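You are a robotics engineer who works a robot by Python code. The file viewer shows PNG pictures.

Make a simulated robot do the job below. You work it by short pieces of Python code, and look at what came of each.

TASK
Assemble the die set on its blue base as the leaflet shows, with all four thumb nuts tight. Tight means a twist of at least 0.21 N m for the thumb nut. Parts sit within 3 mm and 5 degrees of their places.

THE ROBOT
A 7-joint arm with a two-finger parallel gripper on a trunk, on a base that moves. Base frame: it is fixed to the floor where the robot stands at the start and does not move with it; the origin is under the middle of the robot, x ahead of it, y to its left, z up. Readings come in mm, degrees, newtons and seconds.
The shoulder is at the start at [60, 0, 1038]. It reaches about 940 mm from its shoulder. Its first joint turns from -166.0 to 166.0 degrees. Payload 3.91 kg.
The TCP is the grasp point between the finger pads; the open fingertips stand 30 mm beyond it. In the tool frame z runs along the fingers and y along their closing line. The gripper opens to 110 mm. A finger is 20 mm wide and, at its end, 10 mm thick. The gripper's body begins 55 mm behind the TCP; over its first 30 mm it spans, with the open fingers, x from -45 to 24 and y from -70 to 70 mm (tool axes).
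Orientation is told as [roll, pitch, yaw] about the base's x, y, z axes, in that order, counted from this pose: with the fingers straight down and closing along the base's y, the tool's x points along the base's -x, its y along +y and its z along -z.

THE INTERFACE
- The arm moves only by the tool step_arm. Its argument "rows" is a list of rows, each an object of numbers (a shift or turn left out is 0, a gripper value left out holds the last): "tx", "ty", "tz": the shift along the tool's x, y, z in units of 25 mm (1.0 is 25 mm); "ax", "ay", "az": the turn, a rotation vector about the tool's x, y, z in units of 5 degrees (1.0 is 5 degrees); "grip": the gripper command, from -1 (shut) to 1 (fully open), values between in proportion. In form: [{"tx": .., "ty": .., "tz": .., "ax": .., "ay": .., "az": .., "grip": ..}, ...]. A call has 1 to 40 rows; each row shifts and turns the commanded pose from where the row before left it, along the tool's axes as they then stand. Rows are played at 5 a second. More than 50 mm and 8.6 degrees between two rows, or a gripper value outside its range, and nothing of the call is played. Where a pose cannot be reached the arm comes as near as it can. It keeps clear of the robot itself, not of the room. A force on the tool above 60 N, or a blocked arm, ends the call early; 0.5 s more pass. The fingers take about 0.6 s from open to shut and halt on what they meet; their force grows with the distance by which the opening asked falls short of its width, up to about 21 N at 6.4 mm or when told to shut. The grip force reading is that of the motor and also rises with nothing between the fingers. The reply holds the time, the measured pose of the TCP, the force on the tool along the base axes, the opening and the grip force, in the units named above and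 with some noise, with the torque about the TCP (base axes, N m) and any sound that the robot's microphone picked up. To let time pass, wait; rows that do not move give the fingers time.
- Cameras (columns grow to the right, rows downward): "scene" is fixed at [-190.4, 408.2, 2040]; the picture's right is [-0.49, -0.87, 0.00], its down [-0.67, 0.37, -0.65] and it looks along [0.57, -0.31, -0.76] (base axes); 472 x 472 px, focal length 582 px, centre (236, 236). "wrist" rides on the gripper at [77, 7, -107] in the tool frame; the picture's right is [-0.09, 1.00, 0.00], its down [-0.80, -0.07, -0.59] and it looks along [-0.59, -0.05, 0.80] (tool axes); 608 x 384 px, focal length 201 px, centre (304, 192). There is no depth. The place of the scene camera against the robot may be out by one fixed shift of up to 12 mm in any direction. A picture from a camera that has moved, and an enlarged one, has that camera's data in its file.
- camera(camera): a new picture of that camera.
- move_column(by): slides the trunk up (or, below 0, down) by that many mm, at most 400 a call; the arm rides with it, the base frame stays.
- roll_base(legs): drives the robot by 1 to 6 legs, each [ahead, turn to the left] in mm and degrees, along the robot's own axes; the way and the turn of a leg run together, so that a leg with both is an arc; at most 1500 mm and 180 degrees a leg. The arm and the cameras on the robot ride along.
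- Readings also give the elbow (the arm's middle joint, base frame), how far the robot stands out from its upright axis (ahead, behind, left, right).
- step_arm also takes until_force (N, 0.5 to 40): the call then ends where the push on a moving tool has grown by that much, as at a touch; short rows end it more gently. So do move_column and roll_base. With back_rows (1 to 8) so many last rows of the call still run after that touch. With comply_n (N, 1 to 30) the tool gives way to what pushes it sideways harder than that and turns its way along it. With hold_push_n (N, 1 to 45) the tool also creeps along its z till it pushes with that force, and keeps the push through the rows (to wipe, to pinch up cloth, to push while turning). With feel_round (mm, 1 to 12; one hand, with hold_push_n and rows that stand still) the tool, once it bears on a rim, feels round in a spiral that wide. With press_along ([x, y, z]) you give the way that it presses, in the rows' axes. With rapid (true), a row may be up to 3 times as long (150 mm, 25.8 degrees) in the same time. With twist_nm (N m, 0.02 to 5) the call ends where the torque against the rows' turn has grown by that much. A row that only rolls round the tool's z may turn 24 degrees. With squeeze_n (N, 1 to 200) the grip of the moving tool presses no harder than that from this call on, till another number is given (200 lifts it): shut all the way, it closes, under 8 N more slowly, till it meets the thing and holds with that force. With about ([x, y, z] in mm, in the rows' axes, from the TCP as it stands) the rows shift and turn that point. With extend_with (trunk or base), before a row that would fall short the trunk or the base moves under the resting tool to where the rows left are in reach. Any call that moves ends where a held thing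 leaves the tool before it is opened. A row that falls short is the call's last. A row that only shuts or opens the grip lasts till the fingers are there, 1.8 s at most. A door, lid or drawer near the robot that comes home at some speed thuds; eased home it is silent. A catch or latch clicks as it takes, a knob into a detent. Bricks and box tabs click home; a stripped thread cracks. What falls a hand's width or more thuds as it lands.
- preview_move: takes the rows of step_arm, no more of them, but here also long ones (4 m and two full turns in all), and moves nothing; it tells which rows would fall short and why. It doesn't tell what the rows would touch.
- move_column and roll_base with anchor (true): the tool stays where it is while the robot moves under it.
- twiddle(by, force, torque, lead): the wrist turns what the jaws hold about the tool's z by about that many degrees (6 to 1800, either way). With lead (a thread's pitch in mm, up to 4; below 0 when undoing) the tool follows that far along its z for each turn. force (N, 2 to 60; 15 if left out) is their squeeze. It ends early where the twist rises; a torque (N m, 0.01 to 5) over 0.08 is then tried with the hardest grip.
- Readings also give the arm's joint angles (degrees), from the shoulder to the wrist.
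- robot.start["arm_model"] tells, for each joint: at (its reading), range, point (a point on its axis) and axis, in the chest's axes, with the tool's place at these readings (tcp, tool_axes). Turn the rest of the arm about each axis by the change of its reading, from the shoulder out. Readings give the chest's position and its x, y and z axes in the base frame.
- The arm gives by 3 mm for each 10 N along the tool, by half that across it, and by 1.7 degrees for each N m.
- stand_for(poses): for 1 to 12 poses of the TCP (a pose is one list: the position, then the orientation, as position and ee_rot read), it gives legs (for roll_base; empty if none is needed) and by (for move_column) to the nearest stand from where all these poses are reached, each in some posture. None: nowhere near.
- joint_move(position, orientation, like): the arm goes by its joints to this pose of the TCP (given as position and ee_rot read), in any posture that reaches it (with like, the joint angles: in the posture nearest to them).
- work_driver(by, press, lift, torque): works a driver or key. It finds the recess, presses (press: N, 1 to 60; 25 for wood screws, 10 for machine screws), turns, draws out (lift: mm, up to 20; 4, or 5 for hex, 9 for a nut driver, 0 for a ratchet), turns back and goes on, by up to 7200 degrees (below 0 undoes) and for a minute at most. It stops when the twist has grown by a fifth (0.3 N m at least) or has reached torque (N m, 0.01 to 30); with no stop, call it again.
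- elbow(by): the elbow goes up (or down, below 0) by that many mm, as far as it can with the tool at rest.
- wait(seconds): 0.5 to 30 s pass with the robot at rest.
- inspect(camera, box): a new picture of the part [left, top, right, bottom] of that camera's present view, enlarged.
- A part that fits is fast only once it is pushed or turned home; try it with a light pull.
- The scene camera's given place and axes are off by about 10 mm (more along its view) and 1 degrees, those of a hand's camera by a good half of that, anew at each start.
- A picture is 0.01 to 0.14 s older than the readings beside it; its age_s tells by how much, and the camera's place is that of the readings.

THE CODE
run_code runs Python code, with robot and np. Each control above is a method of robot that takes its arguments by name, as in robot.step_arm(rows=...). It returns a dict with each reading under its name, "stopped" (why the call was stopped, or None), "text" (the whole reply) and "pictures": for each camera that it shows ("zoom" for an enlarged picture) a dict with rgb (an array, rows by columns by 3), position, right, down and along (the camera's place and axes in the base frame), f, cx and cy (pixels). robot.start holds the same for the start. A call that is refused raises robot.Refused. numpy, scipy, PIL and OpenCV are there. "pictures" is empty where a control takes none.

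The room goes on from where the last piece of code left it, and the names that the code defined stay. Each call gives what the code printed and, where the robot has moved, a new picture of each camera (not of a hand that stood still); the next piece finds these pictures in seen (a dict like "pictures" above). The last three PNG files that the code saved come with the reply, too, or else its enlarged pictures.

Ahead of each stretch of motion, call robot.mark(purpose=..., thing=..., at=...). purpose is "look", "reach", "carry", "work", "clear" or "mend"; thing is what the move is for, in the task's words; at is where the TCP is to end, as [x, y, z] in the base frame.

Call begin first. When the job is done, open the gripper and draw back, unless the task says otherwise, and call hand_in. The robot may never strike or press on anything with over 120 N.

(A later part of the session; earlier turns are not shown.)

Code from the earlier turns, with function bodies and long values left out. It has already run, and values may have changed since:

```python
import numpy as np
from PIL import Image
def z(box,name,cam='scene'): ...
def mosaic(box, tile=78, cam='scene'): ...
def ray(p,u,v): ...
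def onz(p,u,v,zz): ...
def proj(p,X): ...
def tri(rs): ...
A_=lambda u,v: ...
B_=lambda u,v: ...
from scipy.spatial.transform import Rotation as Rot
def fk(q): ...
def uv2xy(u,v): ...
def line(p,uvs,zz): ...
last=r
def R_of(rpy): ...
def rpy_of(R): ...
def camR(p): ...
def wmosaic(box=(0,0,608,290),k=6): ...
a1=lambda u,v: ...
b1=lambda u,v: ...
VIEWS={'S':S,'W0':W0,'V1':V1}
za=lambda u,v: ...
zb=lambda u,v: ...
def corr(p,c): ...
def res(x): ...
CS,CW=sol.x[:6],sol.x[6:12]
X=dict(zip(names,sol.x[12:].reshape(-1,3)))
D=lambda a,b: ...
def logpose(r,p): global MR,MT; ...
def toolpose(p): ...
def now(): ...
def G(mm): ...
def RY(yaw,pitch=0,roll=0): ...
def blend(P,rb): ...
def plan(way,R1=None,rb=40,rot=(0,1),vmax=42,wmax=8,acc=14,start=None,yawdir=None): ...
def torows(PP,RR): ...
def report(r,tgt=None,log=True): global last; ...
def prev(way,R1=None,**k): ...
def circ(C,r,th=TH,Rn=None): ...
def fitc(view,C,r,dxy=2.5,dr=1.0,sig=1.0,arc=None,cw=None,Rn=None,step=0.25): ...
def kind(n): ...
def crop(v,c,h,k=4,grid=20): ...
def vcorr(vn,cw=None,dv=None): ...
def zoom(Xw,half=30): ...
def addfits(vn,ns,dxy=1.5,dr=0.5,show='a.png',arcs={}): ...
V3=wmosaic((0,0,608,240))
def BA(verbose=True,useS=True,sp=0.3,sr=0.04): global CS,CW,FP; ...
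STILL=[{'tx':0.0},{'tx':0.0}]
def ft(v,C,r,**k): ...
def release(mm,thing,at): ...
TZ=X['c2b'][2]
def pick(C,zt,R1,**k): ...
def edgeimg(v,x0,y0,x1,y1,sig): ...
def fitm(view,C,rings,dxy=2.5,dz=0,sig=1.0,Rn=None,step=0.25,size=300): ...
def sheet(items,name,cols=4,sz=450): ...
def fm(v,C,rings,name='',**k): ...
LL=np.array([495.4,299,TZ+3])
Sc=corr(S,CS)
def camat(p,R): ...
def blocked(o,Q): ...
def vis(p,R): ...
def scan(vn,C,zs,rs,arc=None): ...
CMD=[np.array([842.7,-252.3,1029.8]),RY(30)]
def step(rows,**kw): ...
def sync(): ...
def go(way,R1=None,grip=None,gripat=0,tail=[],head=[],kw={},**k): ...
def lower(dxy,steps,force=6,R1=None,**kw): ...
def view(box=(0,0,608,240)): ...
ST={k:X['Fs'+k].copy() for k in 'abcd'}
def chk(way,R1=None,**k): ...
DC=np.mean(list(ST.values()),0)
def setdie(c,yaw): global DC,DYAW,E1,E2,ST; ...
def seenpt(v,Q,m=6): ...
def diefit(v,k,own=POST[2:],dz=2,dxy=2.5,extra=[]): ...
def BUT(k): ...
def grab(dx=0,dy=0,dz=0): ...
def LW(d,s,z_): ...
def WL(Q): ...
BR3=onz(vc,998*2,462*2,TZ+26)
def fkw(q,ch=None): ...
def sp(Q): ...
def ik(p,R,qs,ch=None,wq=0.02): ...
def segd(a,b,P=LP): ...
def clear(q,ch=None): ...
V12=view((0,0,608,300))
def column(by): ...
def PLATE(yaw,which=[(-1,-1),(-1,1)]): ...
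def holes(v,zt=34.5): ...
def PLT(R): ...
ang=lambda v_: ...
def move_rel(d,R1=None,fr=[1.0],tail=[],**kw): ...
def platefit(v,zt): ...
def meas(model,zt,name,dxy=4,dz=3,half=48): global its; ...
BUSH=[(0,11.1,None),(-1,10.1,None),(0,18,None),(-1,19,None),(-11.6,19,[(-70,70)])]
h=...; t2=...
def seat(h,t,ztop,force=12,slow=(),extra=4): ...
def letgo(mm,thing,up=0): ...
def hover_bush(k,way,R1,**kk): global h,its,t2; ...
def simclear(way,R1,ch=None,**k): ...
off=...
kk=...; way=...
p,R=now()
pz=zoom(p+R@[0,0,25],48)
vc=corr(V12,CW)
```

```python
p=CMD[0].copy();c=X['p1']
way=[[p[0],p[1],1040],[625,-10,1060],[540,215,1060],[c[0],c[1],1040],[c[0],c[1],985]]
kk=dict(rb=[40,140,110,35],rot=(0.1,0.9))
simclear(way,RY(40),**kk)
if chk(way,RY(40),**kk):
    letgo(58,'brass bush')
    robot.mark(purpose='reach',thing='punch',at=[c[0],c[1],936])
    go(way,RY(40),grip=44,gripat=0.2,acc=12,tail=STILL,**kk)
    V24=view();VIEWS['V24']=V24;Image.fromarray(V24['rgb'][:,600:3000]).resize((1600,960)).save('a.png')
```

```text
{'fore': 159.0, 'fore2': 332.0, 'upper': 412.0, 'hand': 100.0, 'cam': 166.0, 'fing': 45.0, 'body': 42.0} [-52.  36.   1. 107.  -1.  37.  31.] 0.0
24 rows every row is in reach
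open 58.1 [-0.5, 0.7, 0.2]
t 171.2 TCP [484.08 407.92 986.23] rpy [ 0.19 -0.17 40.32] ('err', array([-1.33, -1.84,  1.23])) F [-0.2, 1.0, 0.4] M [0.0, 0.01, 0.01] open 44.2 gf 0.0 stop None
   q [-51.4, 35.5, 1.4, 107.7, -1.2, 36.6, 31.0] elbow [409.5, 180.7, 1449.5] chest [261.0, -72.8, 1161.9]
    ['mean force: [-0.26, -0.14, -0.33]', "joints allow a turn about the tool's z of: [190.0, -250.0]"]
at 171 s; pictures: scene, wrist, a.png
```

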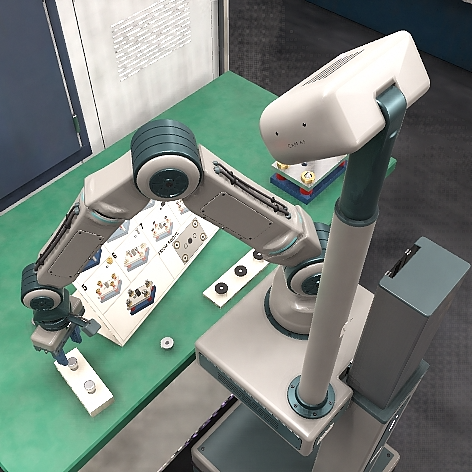

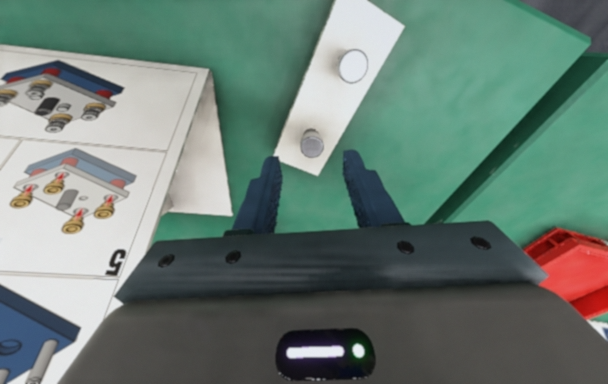

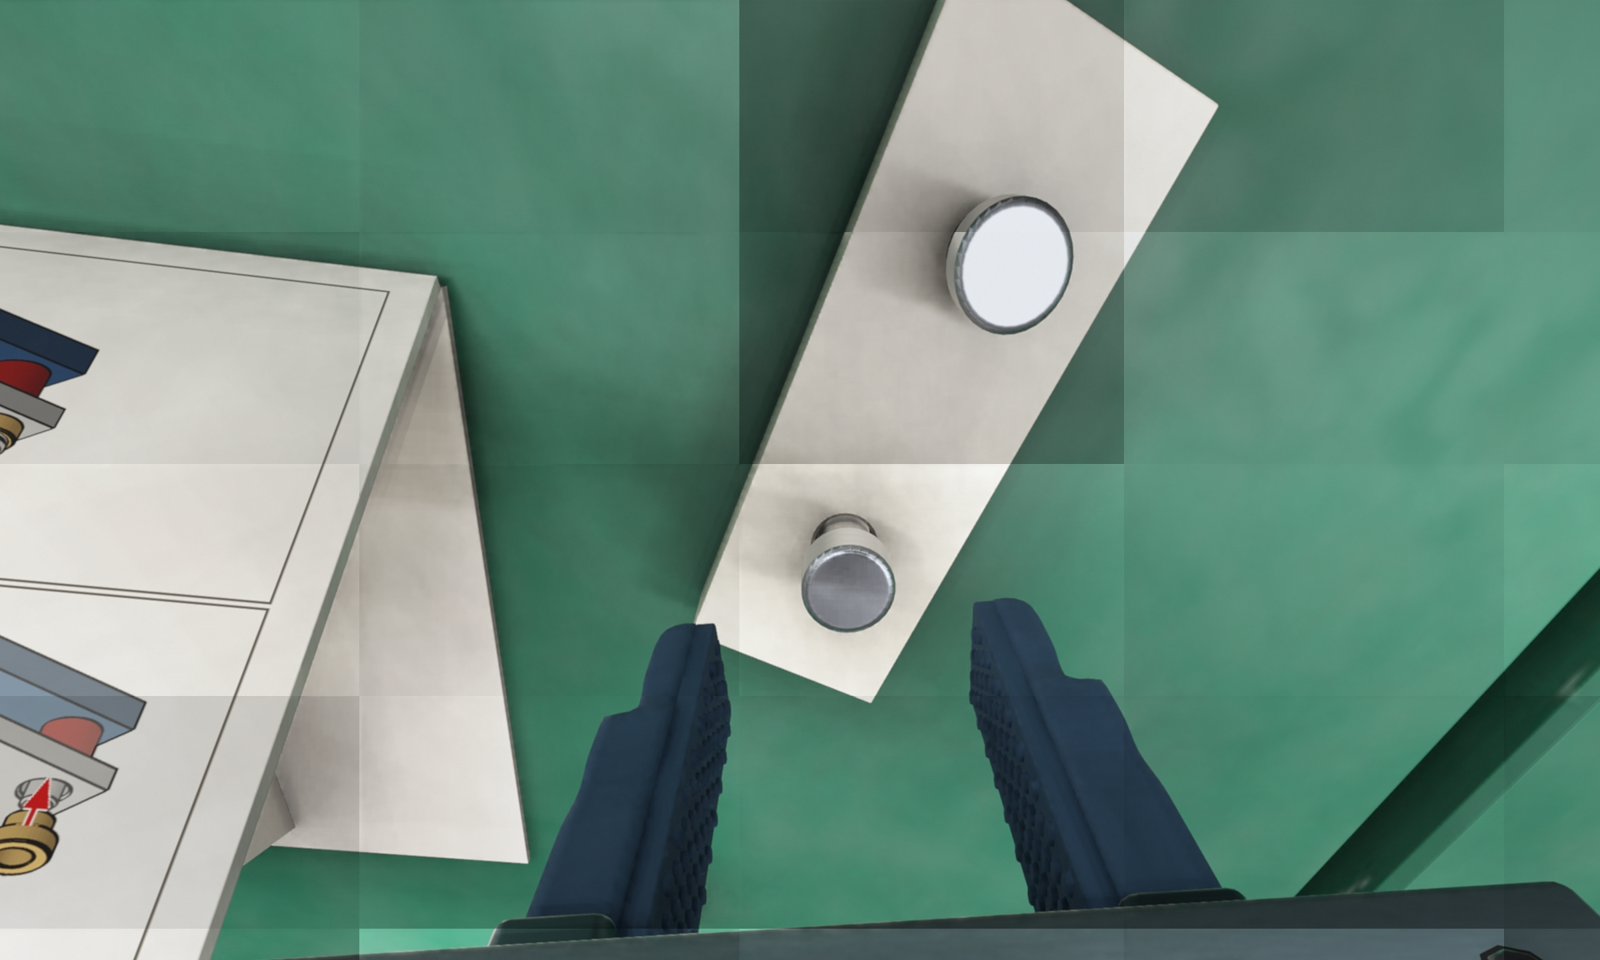

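```python
its=[];obs={}
for n in('p1','p2'):
    for vn in('V12','V24'):
        f=fitc(VIEWS[vn],X[n],10,dxy=3,dr=1);obs[n,vn]=f;its.append((f"{n} {vn} {f['C'].round(1)} r{f['r']:.2f}",f['ov']))
    Q,e=tri([ray(corr(VIEWS[vn],CW),*obs[n,vn]['uv']) for vn in('V12','V24')]);print(n,Q.round(2),e);X['F'+n]=Q
sheet(its,'b.png',sz=300)
for n in('p1','p2'):
    c=onz(corr(V24,CW),*obs[n,'V24']['uv'],X['Fp1'][2]);print(c)
    scan('V24',c,c[2]+np.arange(-3,1,.1),np.arange(8,14,.1))
    scan('V24',c,c[2]+np.arange(-32,-5,.2),np.arange(6,14,.1),[(-60,60)])
print('leaflet corner',onz(corr(V24,CW),438*1.5+600,276*1.5,TZ+5),LL)
crop(V24,(1872,860),120).save('a.png')
```

```text
p1 [486.35 412.83 912.71] [np.float64(0.7926717006603031), np.float64(0.7926717006602062)]
p2 [417.74 400.3  911.65] [np.float64(0.6299873621631641), np.float64(0.6299873621629661)]
[487.16960056 413.07714055 912.71197547]
V24 [(0.0, 10.9, 2.67), (0.9, 10.5, 2.3), (0.9, 9.3, 2.06), (-1.3, 10.5, 1.99), (-0.4, 10.0, 1.93), (-2.9, 8.4, 0.89), (-3.0, 13.5, 0.58)]
V24 [(-27.2, 8.6, 2.65), (-5.2, 9.0, 2.16), (-7.6, 8.1, 2.07), (-26.6, 6.7, 2.06), (-13.0, 6.0, 2.04), (-21.6, 8.3, 2.0), (-11.8, 10.6, 1.96), (-7.4, 6.9, 1.94)]
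[418.43513544 400.09370233 912.71197547]
V24 [(-1.3, 11.0, 2.65), (0.0, 9.6, 2.6), (0.2, 10.7, 2.26), (-2.5, 10.3, 1.99), (-3.0, 12.2, 0.59), (-0.6, 12.7, 0.55), (0.7, 12.9, 0.53), (-3.0, 13.9, 0.33)]
V24 [(-5.2, 8.9, 2.42), (-12.0, 11.0, 2.07), (-12.8, 10.9, 2.07), (-11.4, 11.1, 2.06), (-13.6, 10.8, 2.06), (-14.4, 10.7, 2.03), (-5.2, 10.5, 1.96), (-6.6, 10.2, 1.87)]
leaflet corner [495.65401741 300.81771964 865.22050523] [495.4        299.         863.22050523]
crop origin 1752 740 k 4
at 171 s; pictures: b.png, a.png
```

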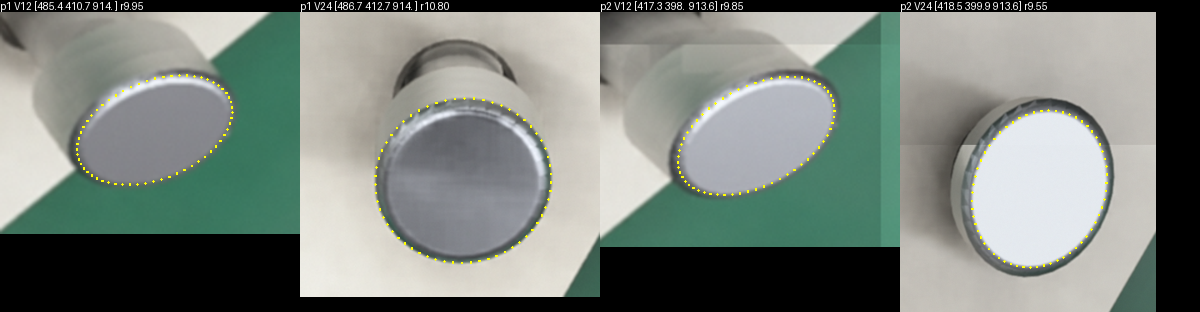

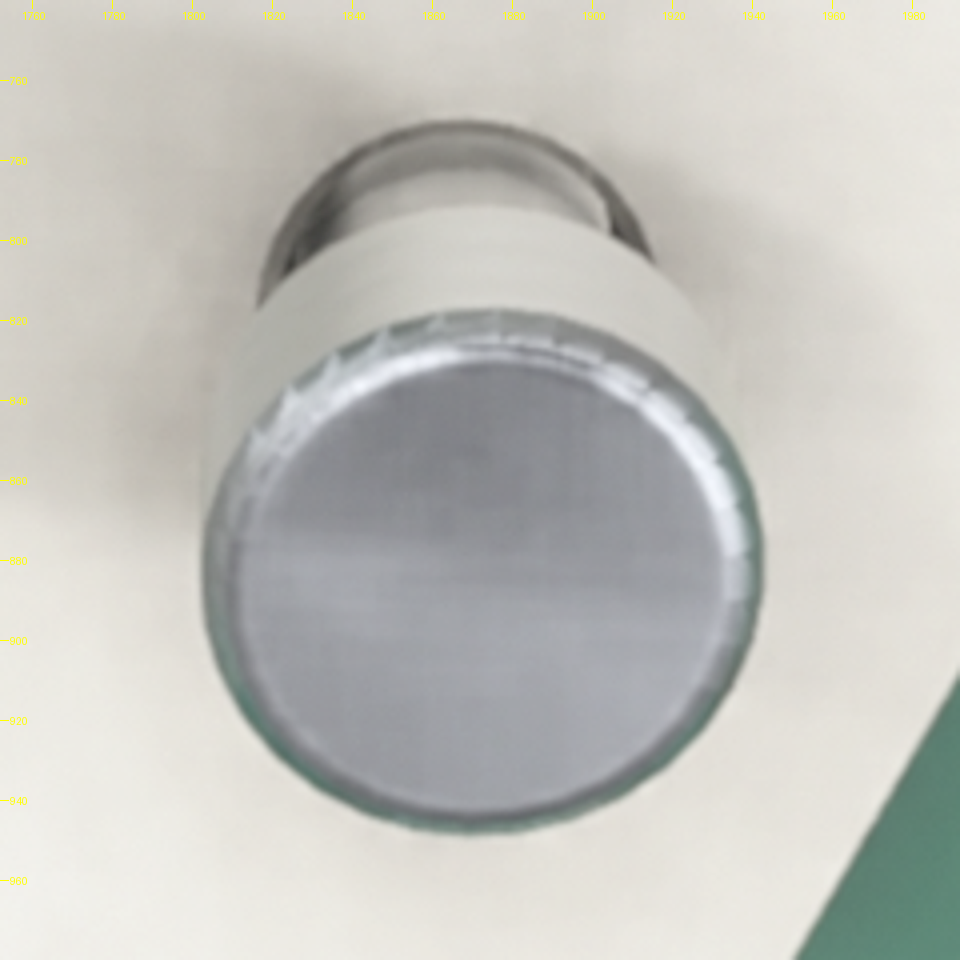

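```python
HEAD=[(0,9.65,None),(-1.3,11,None),(-12,11,[(-60,60)])]
its=[];c=fm(V24,[486.7,412.7,913.5],HEAD,'p1',dxy=2);P2=fm(V24,[418.4,400.1,913.5],HEAD,'p2',dxy=2)
c=c+(CMD[0]-now()[0])
go([[c[0],c[1],955],[c[0],c[1],c[2]+20.7]],RY(40),rb=15,vmax=26,acc=10,tail=STILL)
off=meas(HEAD,20.7,'p1',dz=4,dxy=4,half=36);sheet(its,'b.png')
```

```text
p1 [487.45 413.32 913.5 ] s2.18 tool [-5.85  1.7  72.75]
p2 [418.52 399.95 913.5 ] s2.57 tool [55.36 36.1  72.69]
t 172.7 TCP [487.8  416.05 932.74] rpy [ 0.26 -0.16 40.29] ('err', array([-0.65,  1.35, -0.53])) F [-0.9, 0.2, -0.1] M [-0.03, -0.01, 0.0] open 44.2 gf 0.0 stop None
   q [-51.4, 42.2, 1.3, 106.2, -1.4, 31.3, 31.1] elbow [419.2, 210.4, 1417.8] chest [261.0, -72.8, 1161.9]
    ['mean force: [-0.11, 0.02, -0.05]', "joints allow a turn about the tool's z of: [190.0, -250.0]"]
p1 [487.88 415.07 911.76] s2.00 tool [ 0.64 -0.9  20.98]
at 173 s; pictures: scene, wrist, b.png
```

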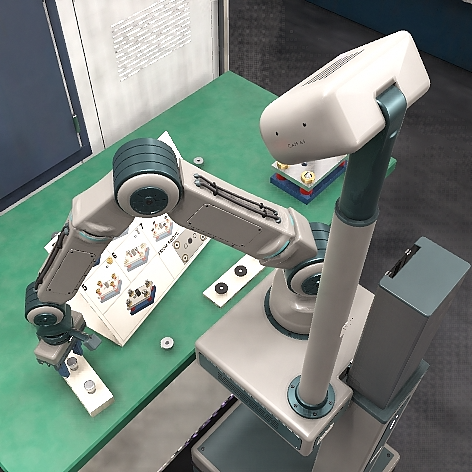

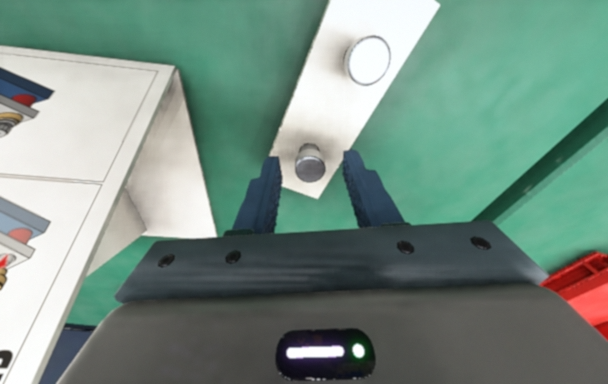

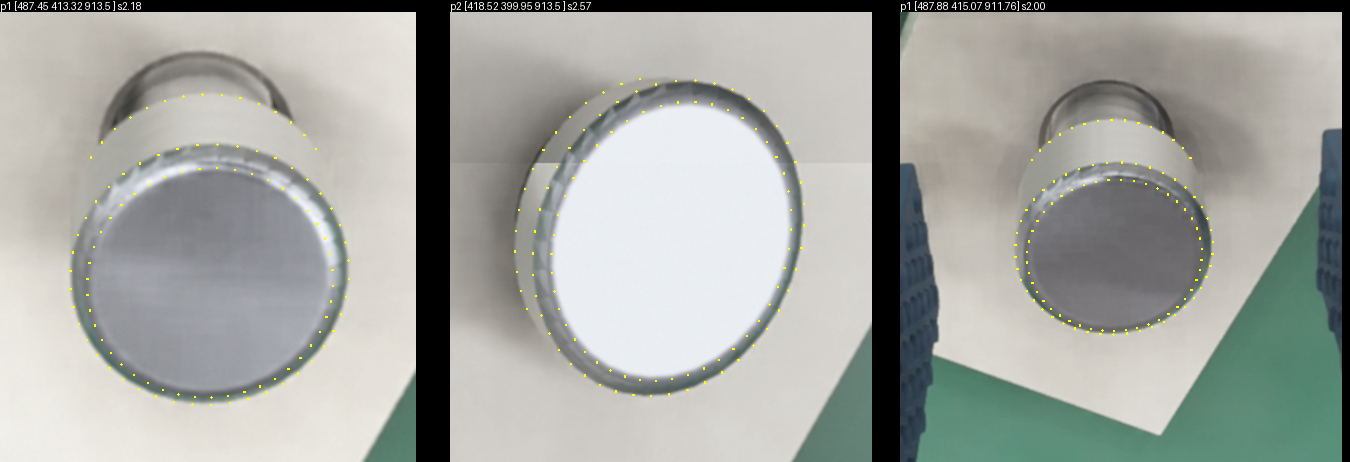

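```python
HO={'far':DC+38*E1,'near':DC-38*E1}
grab(off[0],off[1],off[2]-20.7)
if 19<last['opening']<24:
    p=CMD[0].copy();s=HO['far']
    way=[[p[0],p[1],1055],[535,215,1065],[625,-10,1065],[s[0],s[1],1062],[s[0],s[1],1016]]
    kk=dict(rb=[60,100,140,25],rot=(0.12,0.9))
    simclear(way,RY(-71.5),**kk)
    if chk(way,RY(-71.5),**kk):
        robot.mark(purpose='carry',thing='punch',at=[s[0],s[1],961])
        go(way,RY(-71.5),acc=12,tail=STILL,**kk)
        V25=view();p,R=now();its=[]
        h=fm(V25,p+R@[0,0,21],HEAD,'held',dxy=3,dz=3)
        pz=zoom(p+R@[0,0,50],32);Image.fromarray(pz['rgb']).resize((1216,768)).save('a.png');sheet(its,'b.png')
```

```text
t 173.4 TCP [487.78 415.62 932.66] rpy [ 0.27 -0.15 40.29]  F [-0.2, 0.5, 0.1] M [0.04, 0.03, 0.01] open 20.9 gf 21.2 stop None
   q [-51.4, 42.2, 1.3, 106.3, -1.4, 31.3, 31.1] elbow [419.2, 210.4, 1417.8] chest [260.9, -72.8, 1161.9]
    ["joints allow a turn about the tool's z of: [190.0, -250.0]"]
{'fore': 139.0, 'fore2': 290.0, 'upper': 388.0, 'hand': 105.0, 'cam': 144.0, 'fing': 50.0, 'body': 46.0} [ 36.  47. -34.  88.  30.  54.  11.] 0.0
27 rows every row is in reach
t 179.5 TCP [ 760.35 -422.55 1017.32] rpy [-1.000e-02 -9.000e-02 -7.167e+01] ('err', array([-3.07, -0.82,  1.32])) F [-0.2, 0.4, -0.4] M [-0.03, 0.01, 0.0] open 20.9 gf 21.2 stop None
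   q [35.4, 46.7, -33.9, 88.3, 30.0, 54.3, 10.8] elbow [596.9, -165.5, 1401.6] chest [261.0, -73.1, 1162.2]
    ['mean force: [0.11, -0.48, -1.17]', "joints allow a turn about the tool's z of: [180.0, -240.0]"]
held [ 760.63 -422.3   996.66] s1.71 tool [ 0.18  0.34 20.66]
at 180 s; pictures: scene, wrist, a.png, b.png
```

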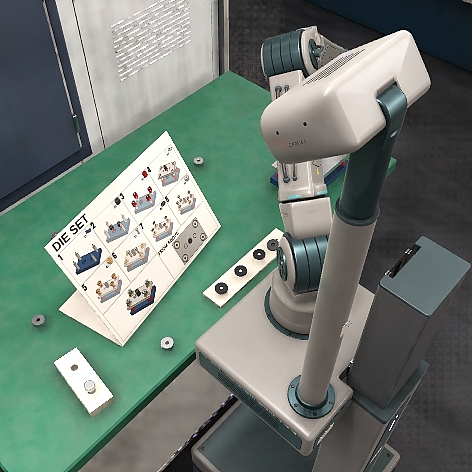

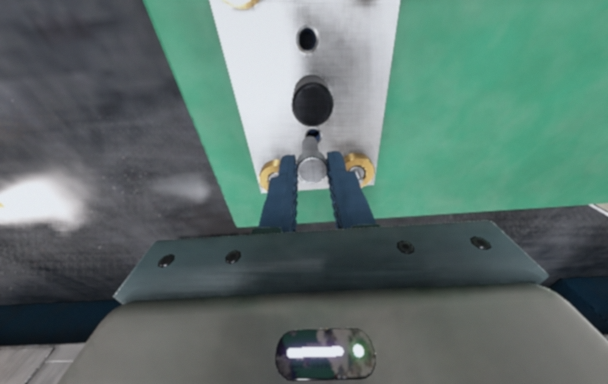

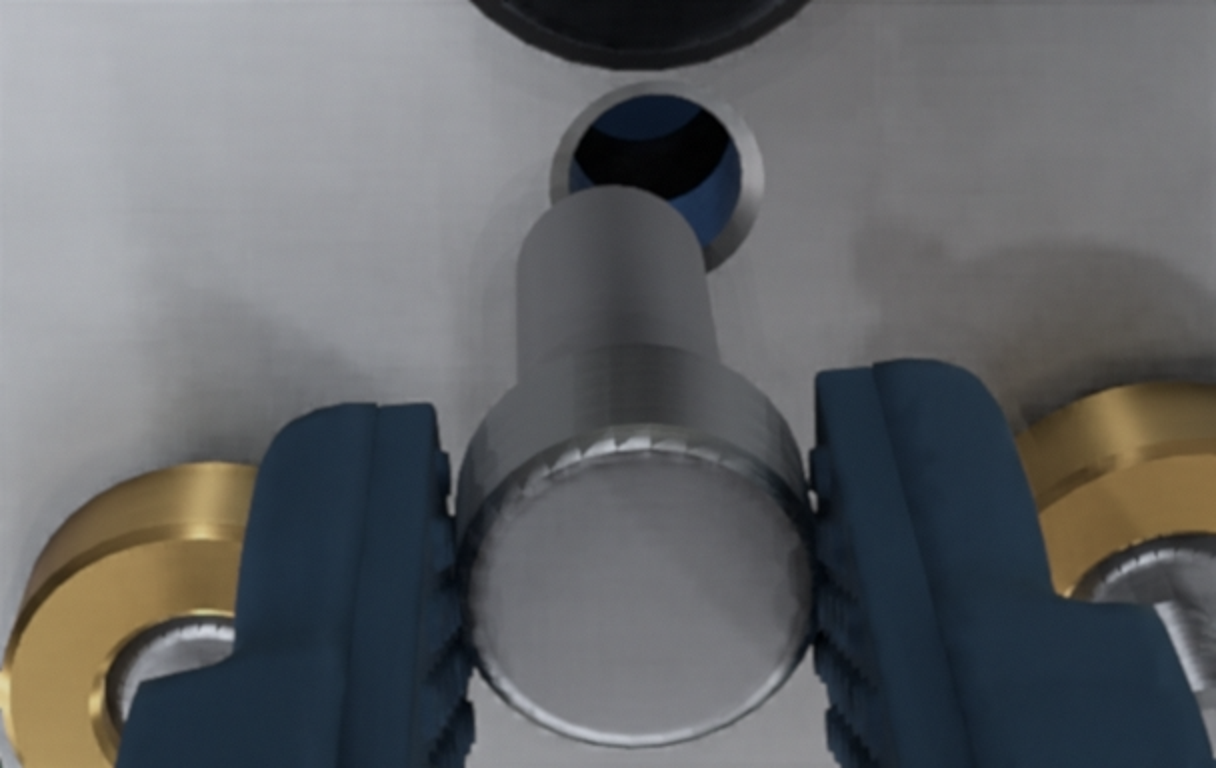

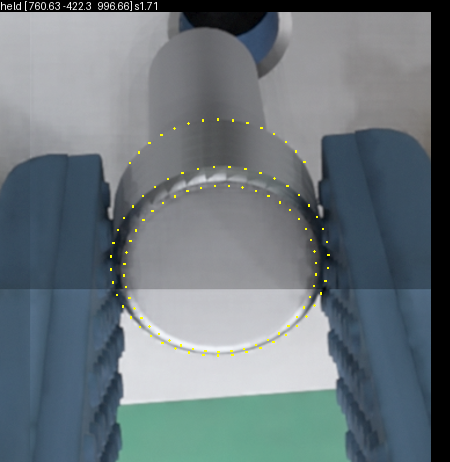

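```python
pz=zoom(p+R@[0,0,50],32);VIEWS['Z']=pz;its=[]
h=fm(pz,p+R@[0,0,21],HEAD,'held',dxy=3,dz=3,sig=1.3)
scan('Z',h,h[2]+np.arange(-56,-42,.2),np.arange(5,8,.1),[(-70,70)])
for lean in(-3,-2,-1,0,1,2,3):
    Rn=Rot.from_rotvec(R[:,1]*np.radians(lean)).as_matrix()
    f=fitm(pz,h,[(0,9.65,None),(-1.3,11,None)],dxy=.5,dz=1,Rn=Rn,step=.1);print(lean,round(f['s'],3),(R.T@(f['C']-p)).round(2))
SM=[(0,8.7,[(-130,130)]),(-1.5,7.2,[(-110,110)])]
o=HO['near']-HO['far']
t=fm(V25,np.r_[HO['far'][:2],928.3],SM+[(o,8.7,None),(o-[0,0,1.5],7.2,None)],'holes',dxy=4,dz=3)
t1=fm(pz,t,SM,'hole',dxy=1.5)
for L in(47,49,51):
    tip=fm(pz,h-[0,0,L],[(0,7,[(-80,80)])],'tip%d'%L,dxy=3)
sheet(its,'b.png',cols=3)
```

```text
held [ 760.58 -422.27  996.76] s1.62 tool [ 0.23  0.31 20.56]
Z [(-50.6, 6.0, 2.06), (-51.2, 5.8, 2.05), (-46.4, 7.5, 1.84), (-56.0, 7.6, 1.1), (-50.6, 7.9, 0.57), (-52.2, 7.4, 0.55), (-42.8, 5.0, 0.25), (-49.6, 5.0, 0.23)]
-3 1.674 [-0.33  0.31 21.8 ]
-2 1.709 [-0.28  0.32 21.63]
-1 1.741 [-0.12  0.35 21.24]
0 1.769 [ 0.18  0.32 20.66]
1 1.79 [ 0.57  0.34 19.94]
2 1.788 [ 1.05  0.33 19.09]
3 1.757 [-1.15  0.23 22.03]
holes [ 764.5  -422.83  927.73] s2.16 tool [-1.42  3.87 89.58]
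hole [ 764.58 -422.8   927.73] s2.14 tool [-1.42  3.95 89.58]
tip47 [ 760.03 -422.15  949.76] s2.45 tool [ 0.6  -0.16 67.56]
tip49 [ 760.28 -422.87  947.76] s2.46 tool [-0.16 -0.15 69.56]
tip51 [ 760.51 -423.59  945.76] s2.46 tool [-0.92 -0.17 71.56]
at 180 s; pictures: b.png
```

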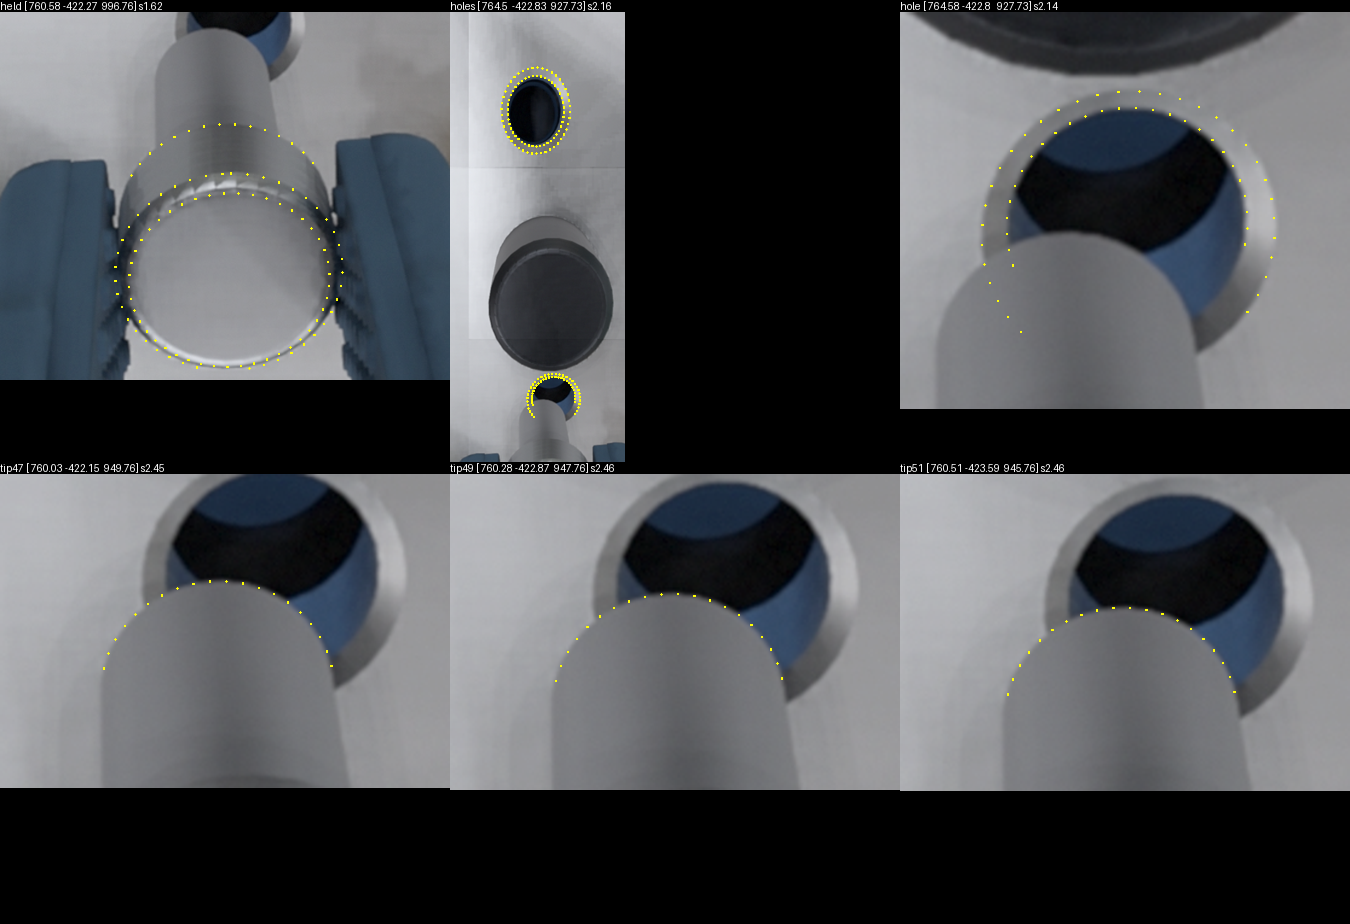

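```python
hh=np.array([760.25,-422.45,h[2]])
rest=seat(hh,t,12,slow=(37,7),force=8,extra=5)
p,R=now();pz=zoom(p+R@[0,0,25],40);Image.fromarray(pz['rgb']).save('a.png')
```

```text
t 183.9 TCP [ 763.91 -423.75  960.84] rpy [-0.000e+00 -3.000e-02 -7.169e+01]  F [-0.6, 0.7, 1.0] M [-0.02, -0.02, 0.0] open 20.9 gf 21.1 stop stopped in row 18: the force on the tool changed by as much as was asked; the commanded pose now lies on the row's line, as far along as the tool got
   q [36.4, 52.4, -32.1, 88.0, 33.6, 49.5, 8.8] elbow [614.2, -174.6, 1367.2] chest [261.0, -73.1, 1161.7]
    ["joints allow a turn about the tool's z of: [180.0, -240.0]", "stopped in row 18: the force on the tool changed by as much as was asked; the commanded pose now lies on the row's line, as far along as the tool got"]
went down 56.5 of 57.0
at 184 s; pictures: scene, wrist, a.png
```

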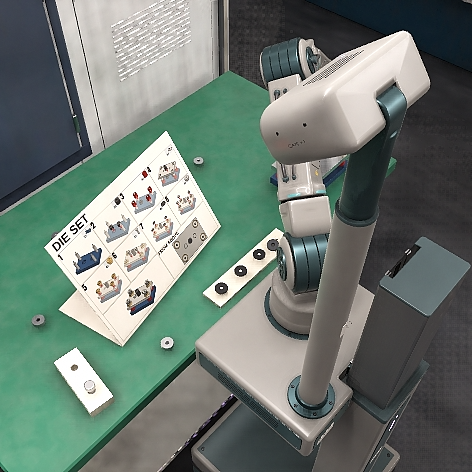

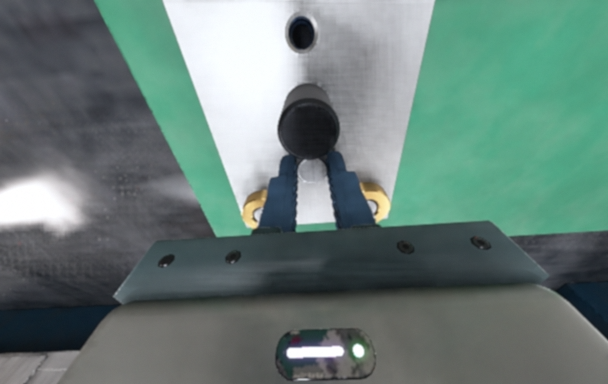

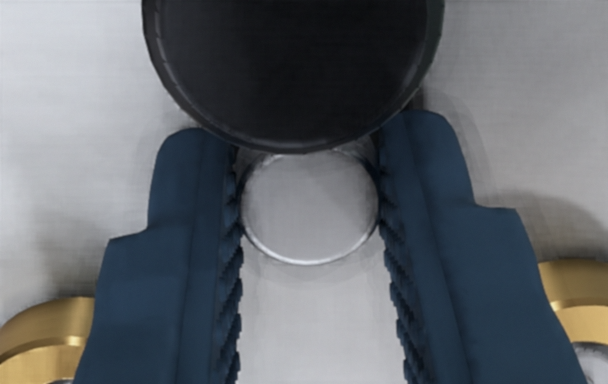

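```python
p=CMD[0].copy();c=np.array([418.8,401,933.3])
way=[[p[0],p[1],1035],[620,-10,1045],[515,220,1045],[c[0],c[1],1020],c]
kk=dict(rb=[30,140,100,45],rot=(0.15,0.9))
simclear(way,RY(-20),**kk)
if chk(way,RY(-20),**kk):
    letgo(42,'punch')
    robot.mark(purpose='reach',thing='punch',at=list(c))
    go(way,RY(-20),acc=12,tail=STILL,**kk)
    its=[];off=meas(HEAD,20.7,'p2',dz=4,dxy=5,half=36);sheet(its,'b.png')
```

```text
{'fore': 197.0, 'fore2': 344.0, 'upper': 376.0, 'hand': 130.0, 'cam': 190.0, 'fing': 66.0, 'body': 64.0} [-66.  40.  -8. 113.  11.  28.  88.] 0.0
28 rows every row is in reach
open 41.8 [0.1, 0.2, -0.1]
t 190.5 TCP [418.64 402.27 932.75] rpy [  0.03   0.26 -20.09] ('err', array([-0.16,  1.27, -0.55])) F [0.9, 0.4, 0.8] M [-0.04, -0.03, -0.02] open 41.8 gf 0.1 stop None
   q [-66.3, 40.0, -8.3, 112.5, 11.9, 28.2, 87.3] elbow [352.1, 214.8, 1429.3] chest [260.8, -72.8, 1162.2]
    ['mean force: [0.18, 0.03, -0.51]', "joints allow a turn about the tool's z of: [130.0, -320.0]"]
p2 [418.08 400.49 911.96] s2.15 tool [-0.18 -1.87 20.78]
at 191 s; pictures: scene, wrist, b.png
```

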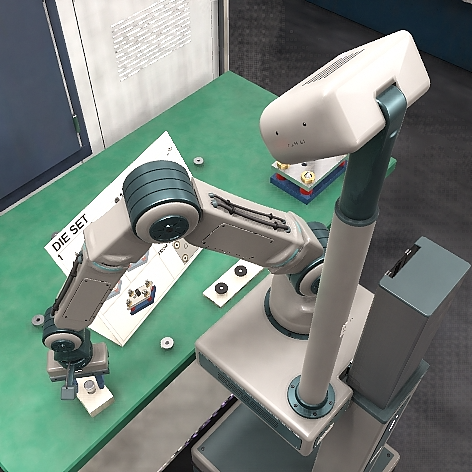

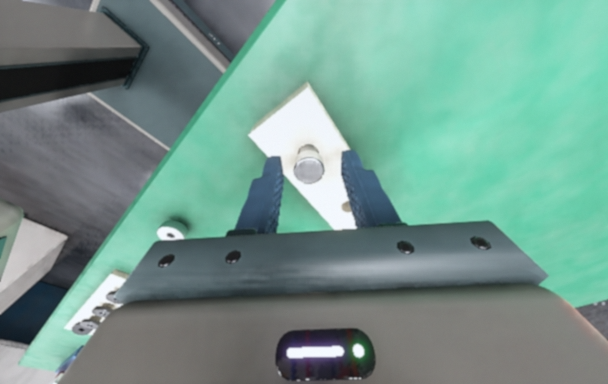

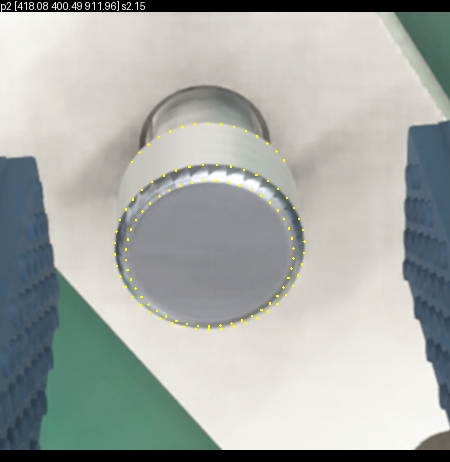

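```python
grab(off[0],off[1],0)
if 19<last['opening']<24:
    p=CMD[0].copy();s=HO['near']
    way=[[p[0],p[1],1055],[520,215,1060],[620,-10,1060],[s[0],s[1],1055],[s[0],s[1],1014]]
    kk=dict(rb=[60,100,140,25],rot=(0.12,0.9))
    if chk(way,RY(-71.5),**kk):
        robot.mark(purpose='carry',thing='punch',at=[s[0],s[1],961])
        go(way,RY(-71.5),acc=12,tail=STILL,**kk)
        V26=view();p,R=now();its=[]
        pz=zoom(p+R@[0,0,50],32)
        h=fm(pz,p+R@[0,0,21],HEAD,'held',dxy=3,dz=2,sig=1.3)
        tip=fm(pz,h-[0,0,48],[(0,7,[(-80,80)])],'tip',dxy=3)
        H0=np.r_[s[:2],928.3]
        t=fm(V26,H0,[(0,8.7,[(-100,100)]),(-1.5,7.2,[(-80,80)])]+[(ST[k]-H0+[0,0,dz_],r_,None) for k in'ab' for dz_,r_ in((0,3),(-14.8,18),(-14.8,11.1))],'hole',dxy=4,dz=3)
        t1=fm(pz,t,[(0,8.7,[(-100,100)]),(-1.5,7.2,[(-80,80)])],'hole',dxy=1.5)
        sheet(its,'b.png')
```

```text
t 191.2 TCP [419.71 399.76 933.66] rpy [  0.05   0.16 -20.09]  F [-0.4, -0.3, -0.8] M [-0.02, 0.02, 0.01] open 21.0 gf 21.2 stop None
   q [-66.3, 39.8, -8.3, 113.0, 11.9, 27.9, 87.3] elbow [350.6, 215.6, 1427.6] chest [260.9, -72.7, 1162.2]
    ["joints allow a turn about the tool's z of: [130.0, -320.0]"]
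26 rows every row is in reach
t 197.0 TCP [ 740.12 -349.61 1013.96] rpy [-2.000e-02  3.000e-02 -7.137e+01] ('err', array([ 0.78,  0.04, -0.04])) F [-0.7, -0.9, -1.2] M [-0.02, 0.03, 0.01] open 21.0 gf 20.7 stop None
   q [25.9, 40.7, -36.6, 102.2, 31.6, 47.8, 11.5] elbow [582.4, -115.0, 1428.5] chest [261.0, -73.1, 1161.8]
    ['mean force: [0.22, -0.25, -1.22]', "joints allow a turn about the tool's z of: [180.0, -260.0]"]
held [ 740.14 -348.87  994.69] s1.67 tool [ 0.69  0.27 19.27]
tip [ 739.82 -349.19  946.69] s2.30 tool [ 0.46 -0.12 67.27]
hole [ 739.3  -350.73  926.94] s2.08 tool [-0.84 -1.1  87.01]
hole [ 739.38 -350.59  926.94] s2.40 tool [-0.73 -0.98 87.01]
at 197 s; pictures: scene, wrist, b.png
```

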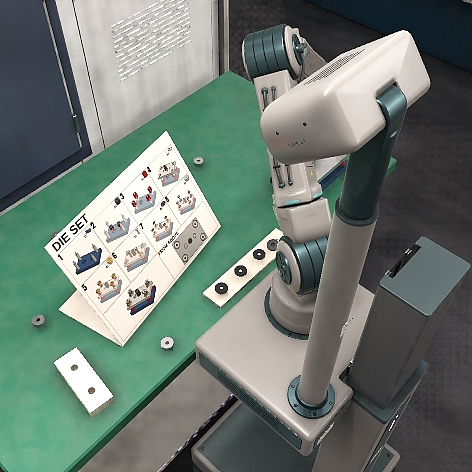

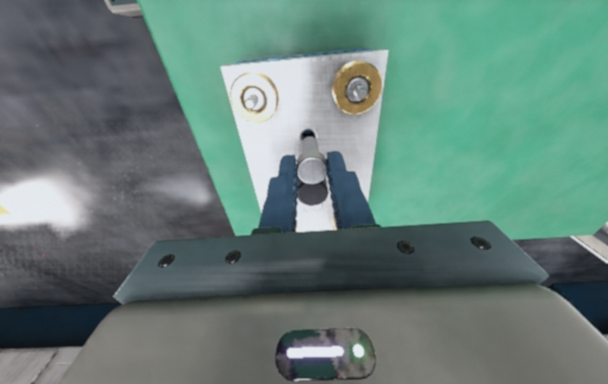

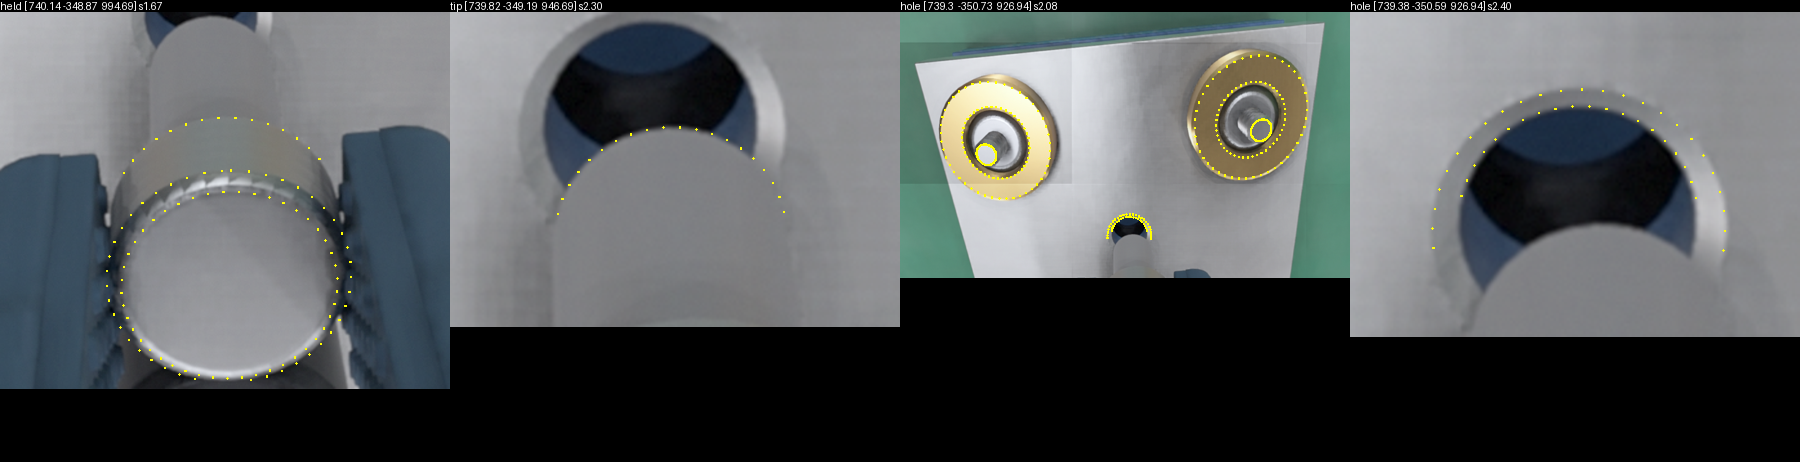

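```python
hh=np.array([739.95,-349.5,993.4])
rest=seat(hh,t1,12,slow=(37,7),force=8,extra=6)
p,R=now();pz=zoom(p+R@[0,0,25],40);Image.fromarray(pz['rgb']).save('a.png')
# washers: sizes from the close views
c=X['Fw2'];print(c,X['Fw3'],X['Fw4'],X['w1'],X['peg1'],X['t1'])
scan('V3',c,c[2]+np.arange(-2,2,.1),np.arange(3,17,.1));scan('V3',c,c[2]+np.arange(-16,-3,.2),np.arange(6,17,.1),[(-60,60)])
scan('V2',c,c[2]+np.arange(-2,2,.1),np.arange(3,17,.1));scan('V2',c,c[2]+np.arange(-16,-3,.2),np.arange(6,17,.1),[(-60,60)])
crop(V3,proj(vcorr('V3'),X['w1']),280,3,50).save('b.png')
```

```text
t 201.2 TCP [ 739.51 -350.76  959.93] rpy [ 5.000e-02  4.000e-02 -7.138e+01]  F [-0.3, -0.6, 0.1] M [-0.01, -0.02, 0.02] open 21.0 gf 20.9 stop stopped in row 18: the force on the tool changed by as much as was asked; the commanded pose now lies on the row's line, as far along as the tool got
   q [28.0, 46.3, -33.8, 102.7, 36.6, 42.5, 7.6] elbow [605.2, -125.4, 1401.7] chest [261.0, -73.1, 1162.2]
    ["joints allow a turn about the tool's z of: [180.0, -260.0]", "stopped in row 18: the force on the tool changed by as much as was asked; the commanded pose now lies on the row's line, as far along as the tool got"]
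went down 54.0 of 54.5
[560.26065763 -98.35670971 883.73740455] [538.26378007 -32.29765297 883.71488899] [516.27165467  33.77234984 883.71937488] [ 570.64352125 -145.76368776  879.93555694] [ 582.21600519 -164.89214638  880.90796916] [ 564.63579503 -206.70939494  868.74600172]
V3 [(0.0, 15.9, 2.42), (0.5, 15.3, 2.39), (-1.5, 3.0, 2.13), (0.5, 5.1, 2.05), (-0.2, 4.1, 2.02), (-0.9, 3.0, 1.82), (1.6, 3.3, 1.3), (0.5, 3.0, 1.0)]
V3 [(-4.8, 15.9, 2.09), (-13.2, 8.5, 1.72), (-13.4, 8.2, 1.72), (-13.6, 7.9, 1.68), (-13.8, 7.6, 1.64), (-14.0, 7.3, 1.62), (-14.2, 7.0, 1.6), (-14.4, 6.7, 1.58)]
V2 [(-1.2, 3.0, 2.9), (0.6, 15.4, 2.58), (0.0, 15.8, 2.55), (0.8, 5.0, 2.38), (0.2, 3.9, 2.09), (-0.1, 9.7, 0.13), (-0.9, 9.2, 0.13), (0.7, 10.3, 0.12)]
V2 [(-3.2, 12.3, 1.66), (-4.8, 15.8, 1.65), (-4.4, 16.1, 1.65), (-10.2, 6.0, 1.5), (-7.6, 8.3, 1.42), (-10.6, 16.9, 1.27), (-14.8, 15.6, 1.19), (-12.8, 16.9, 1.19)]
crop origin 2861 761 k 3
at 201 s; pictures: scene, wrist, a.png, b.png
```

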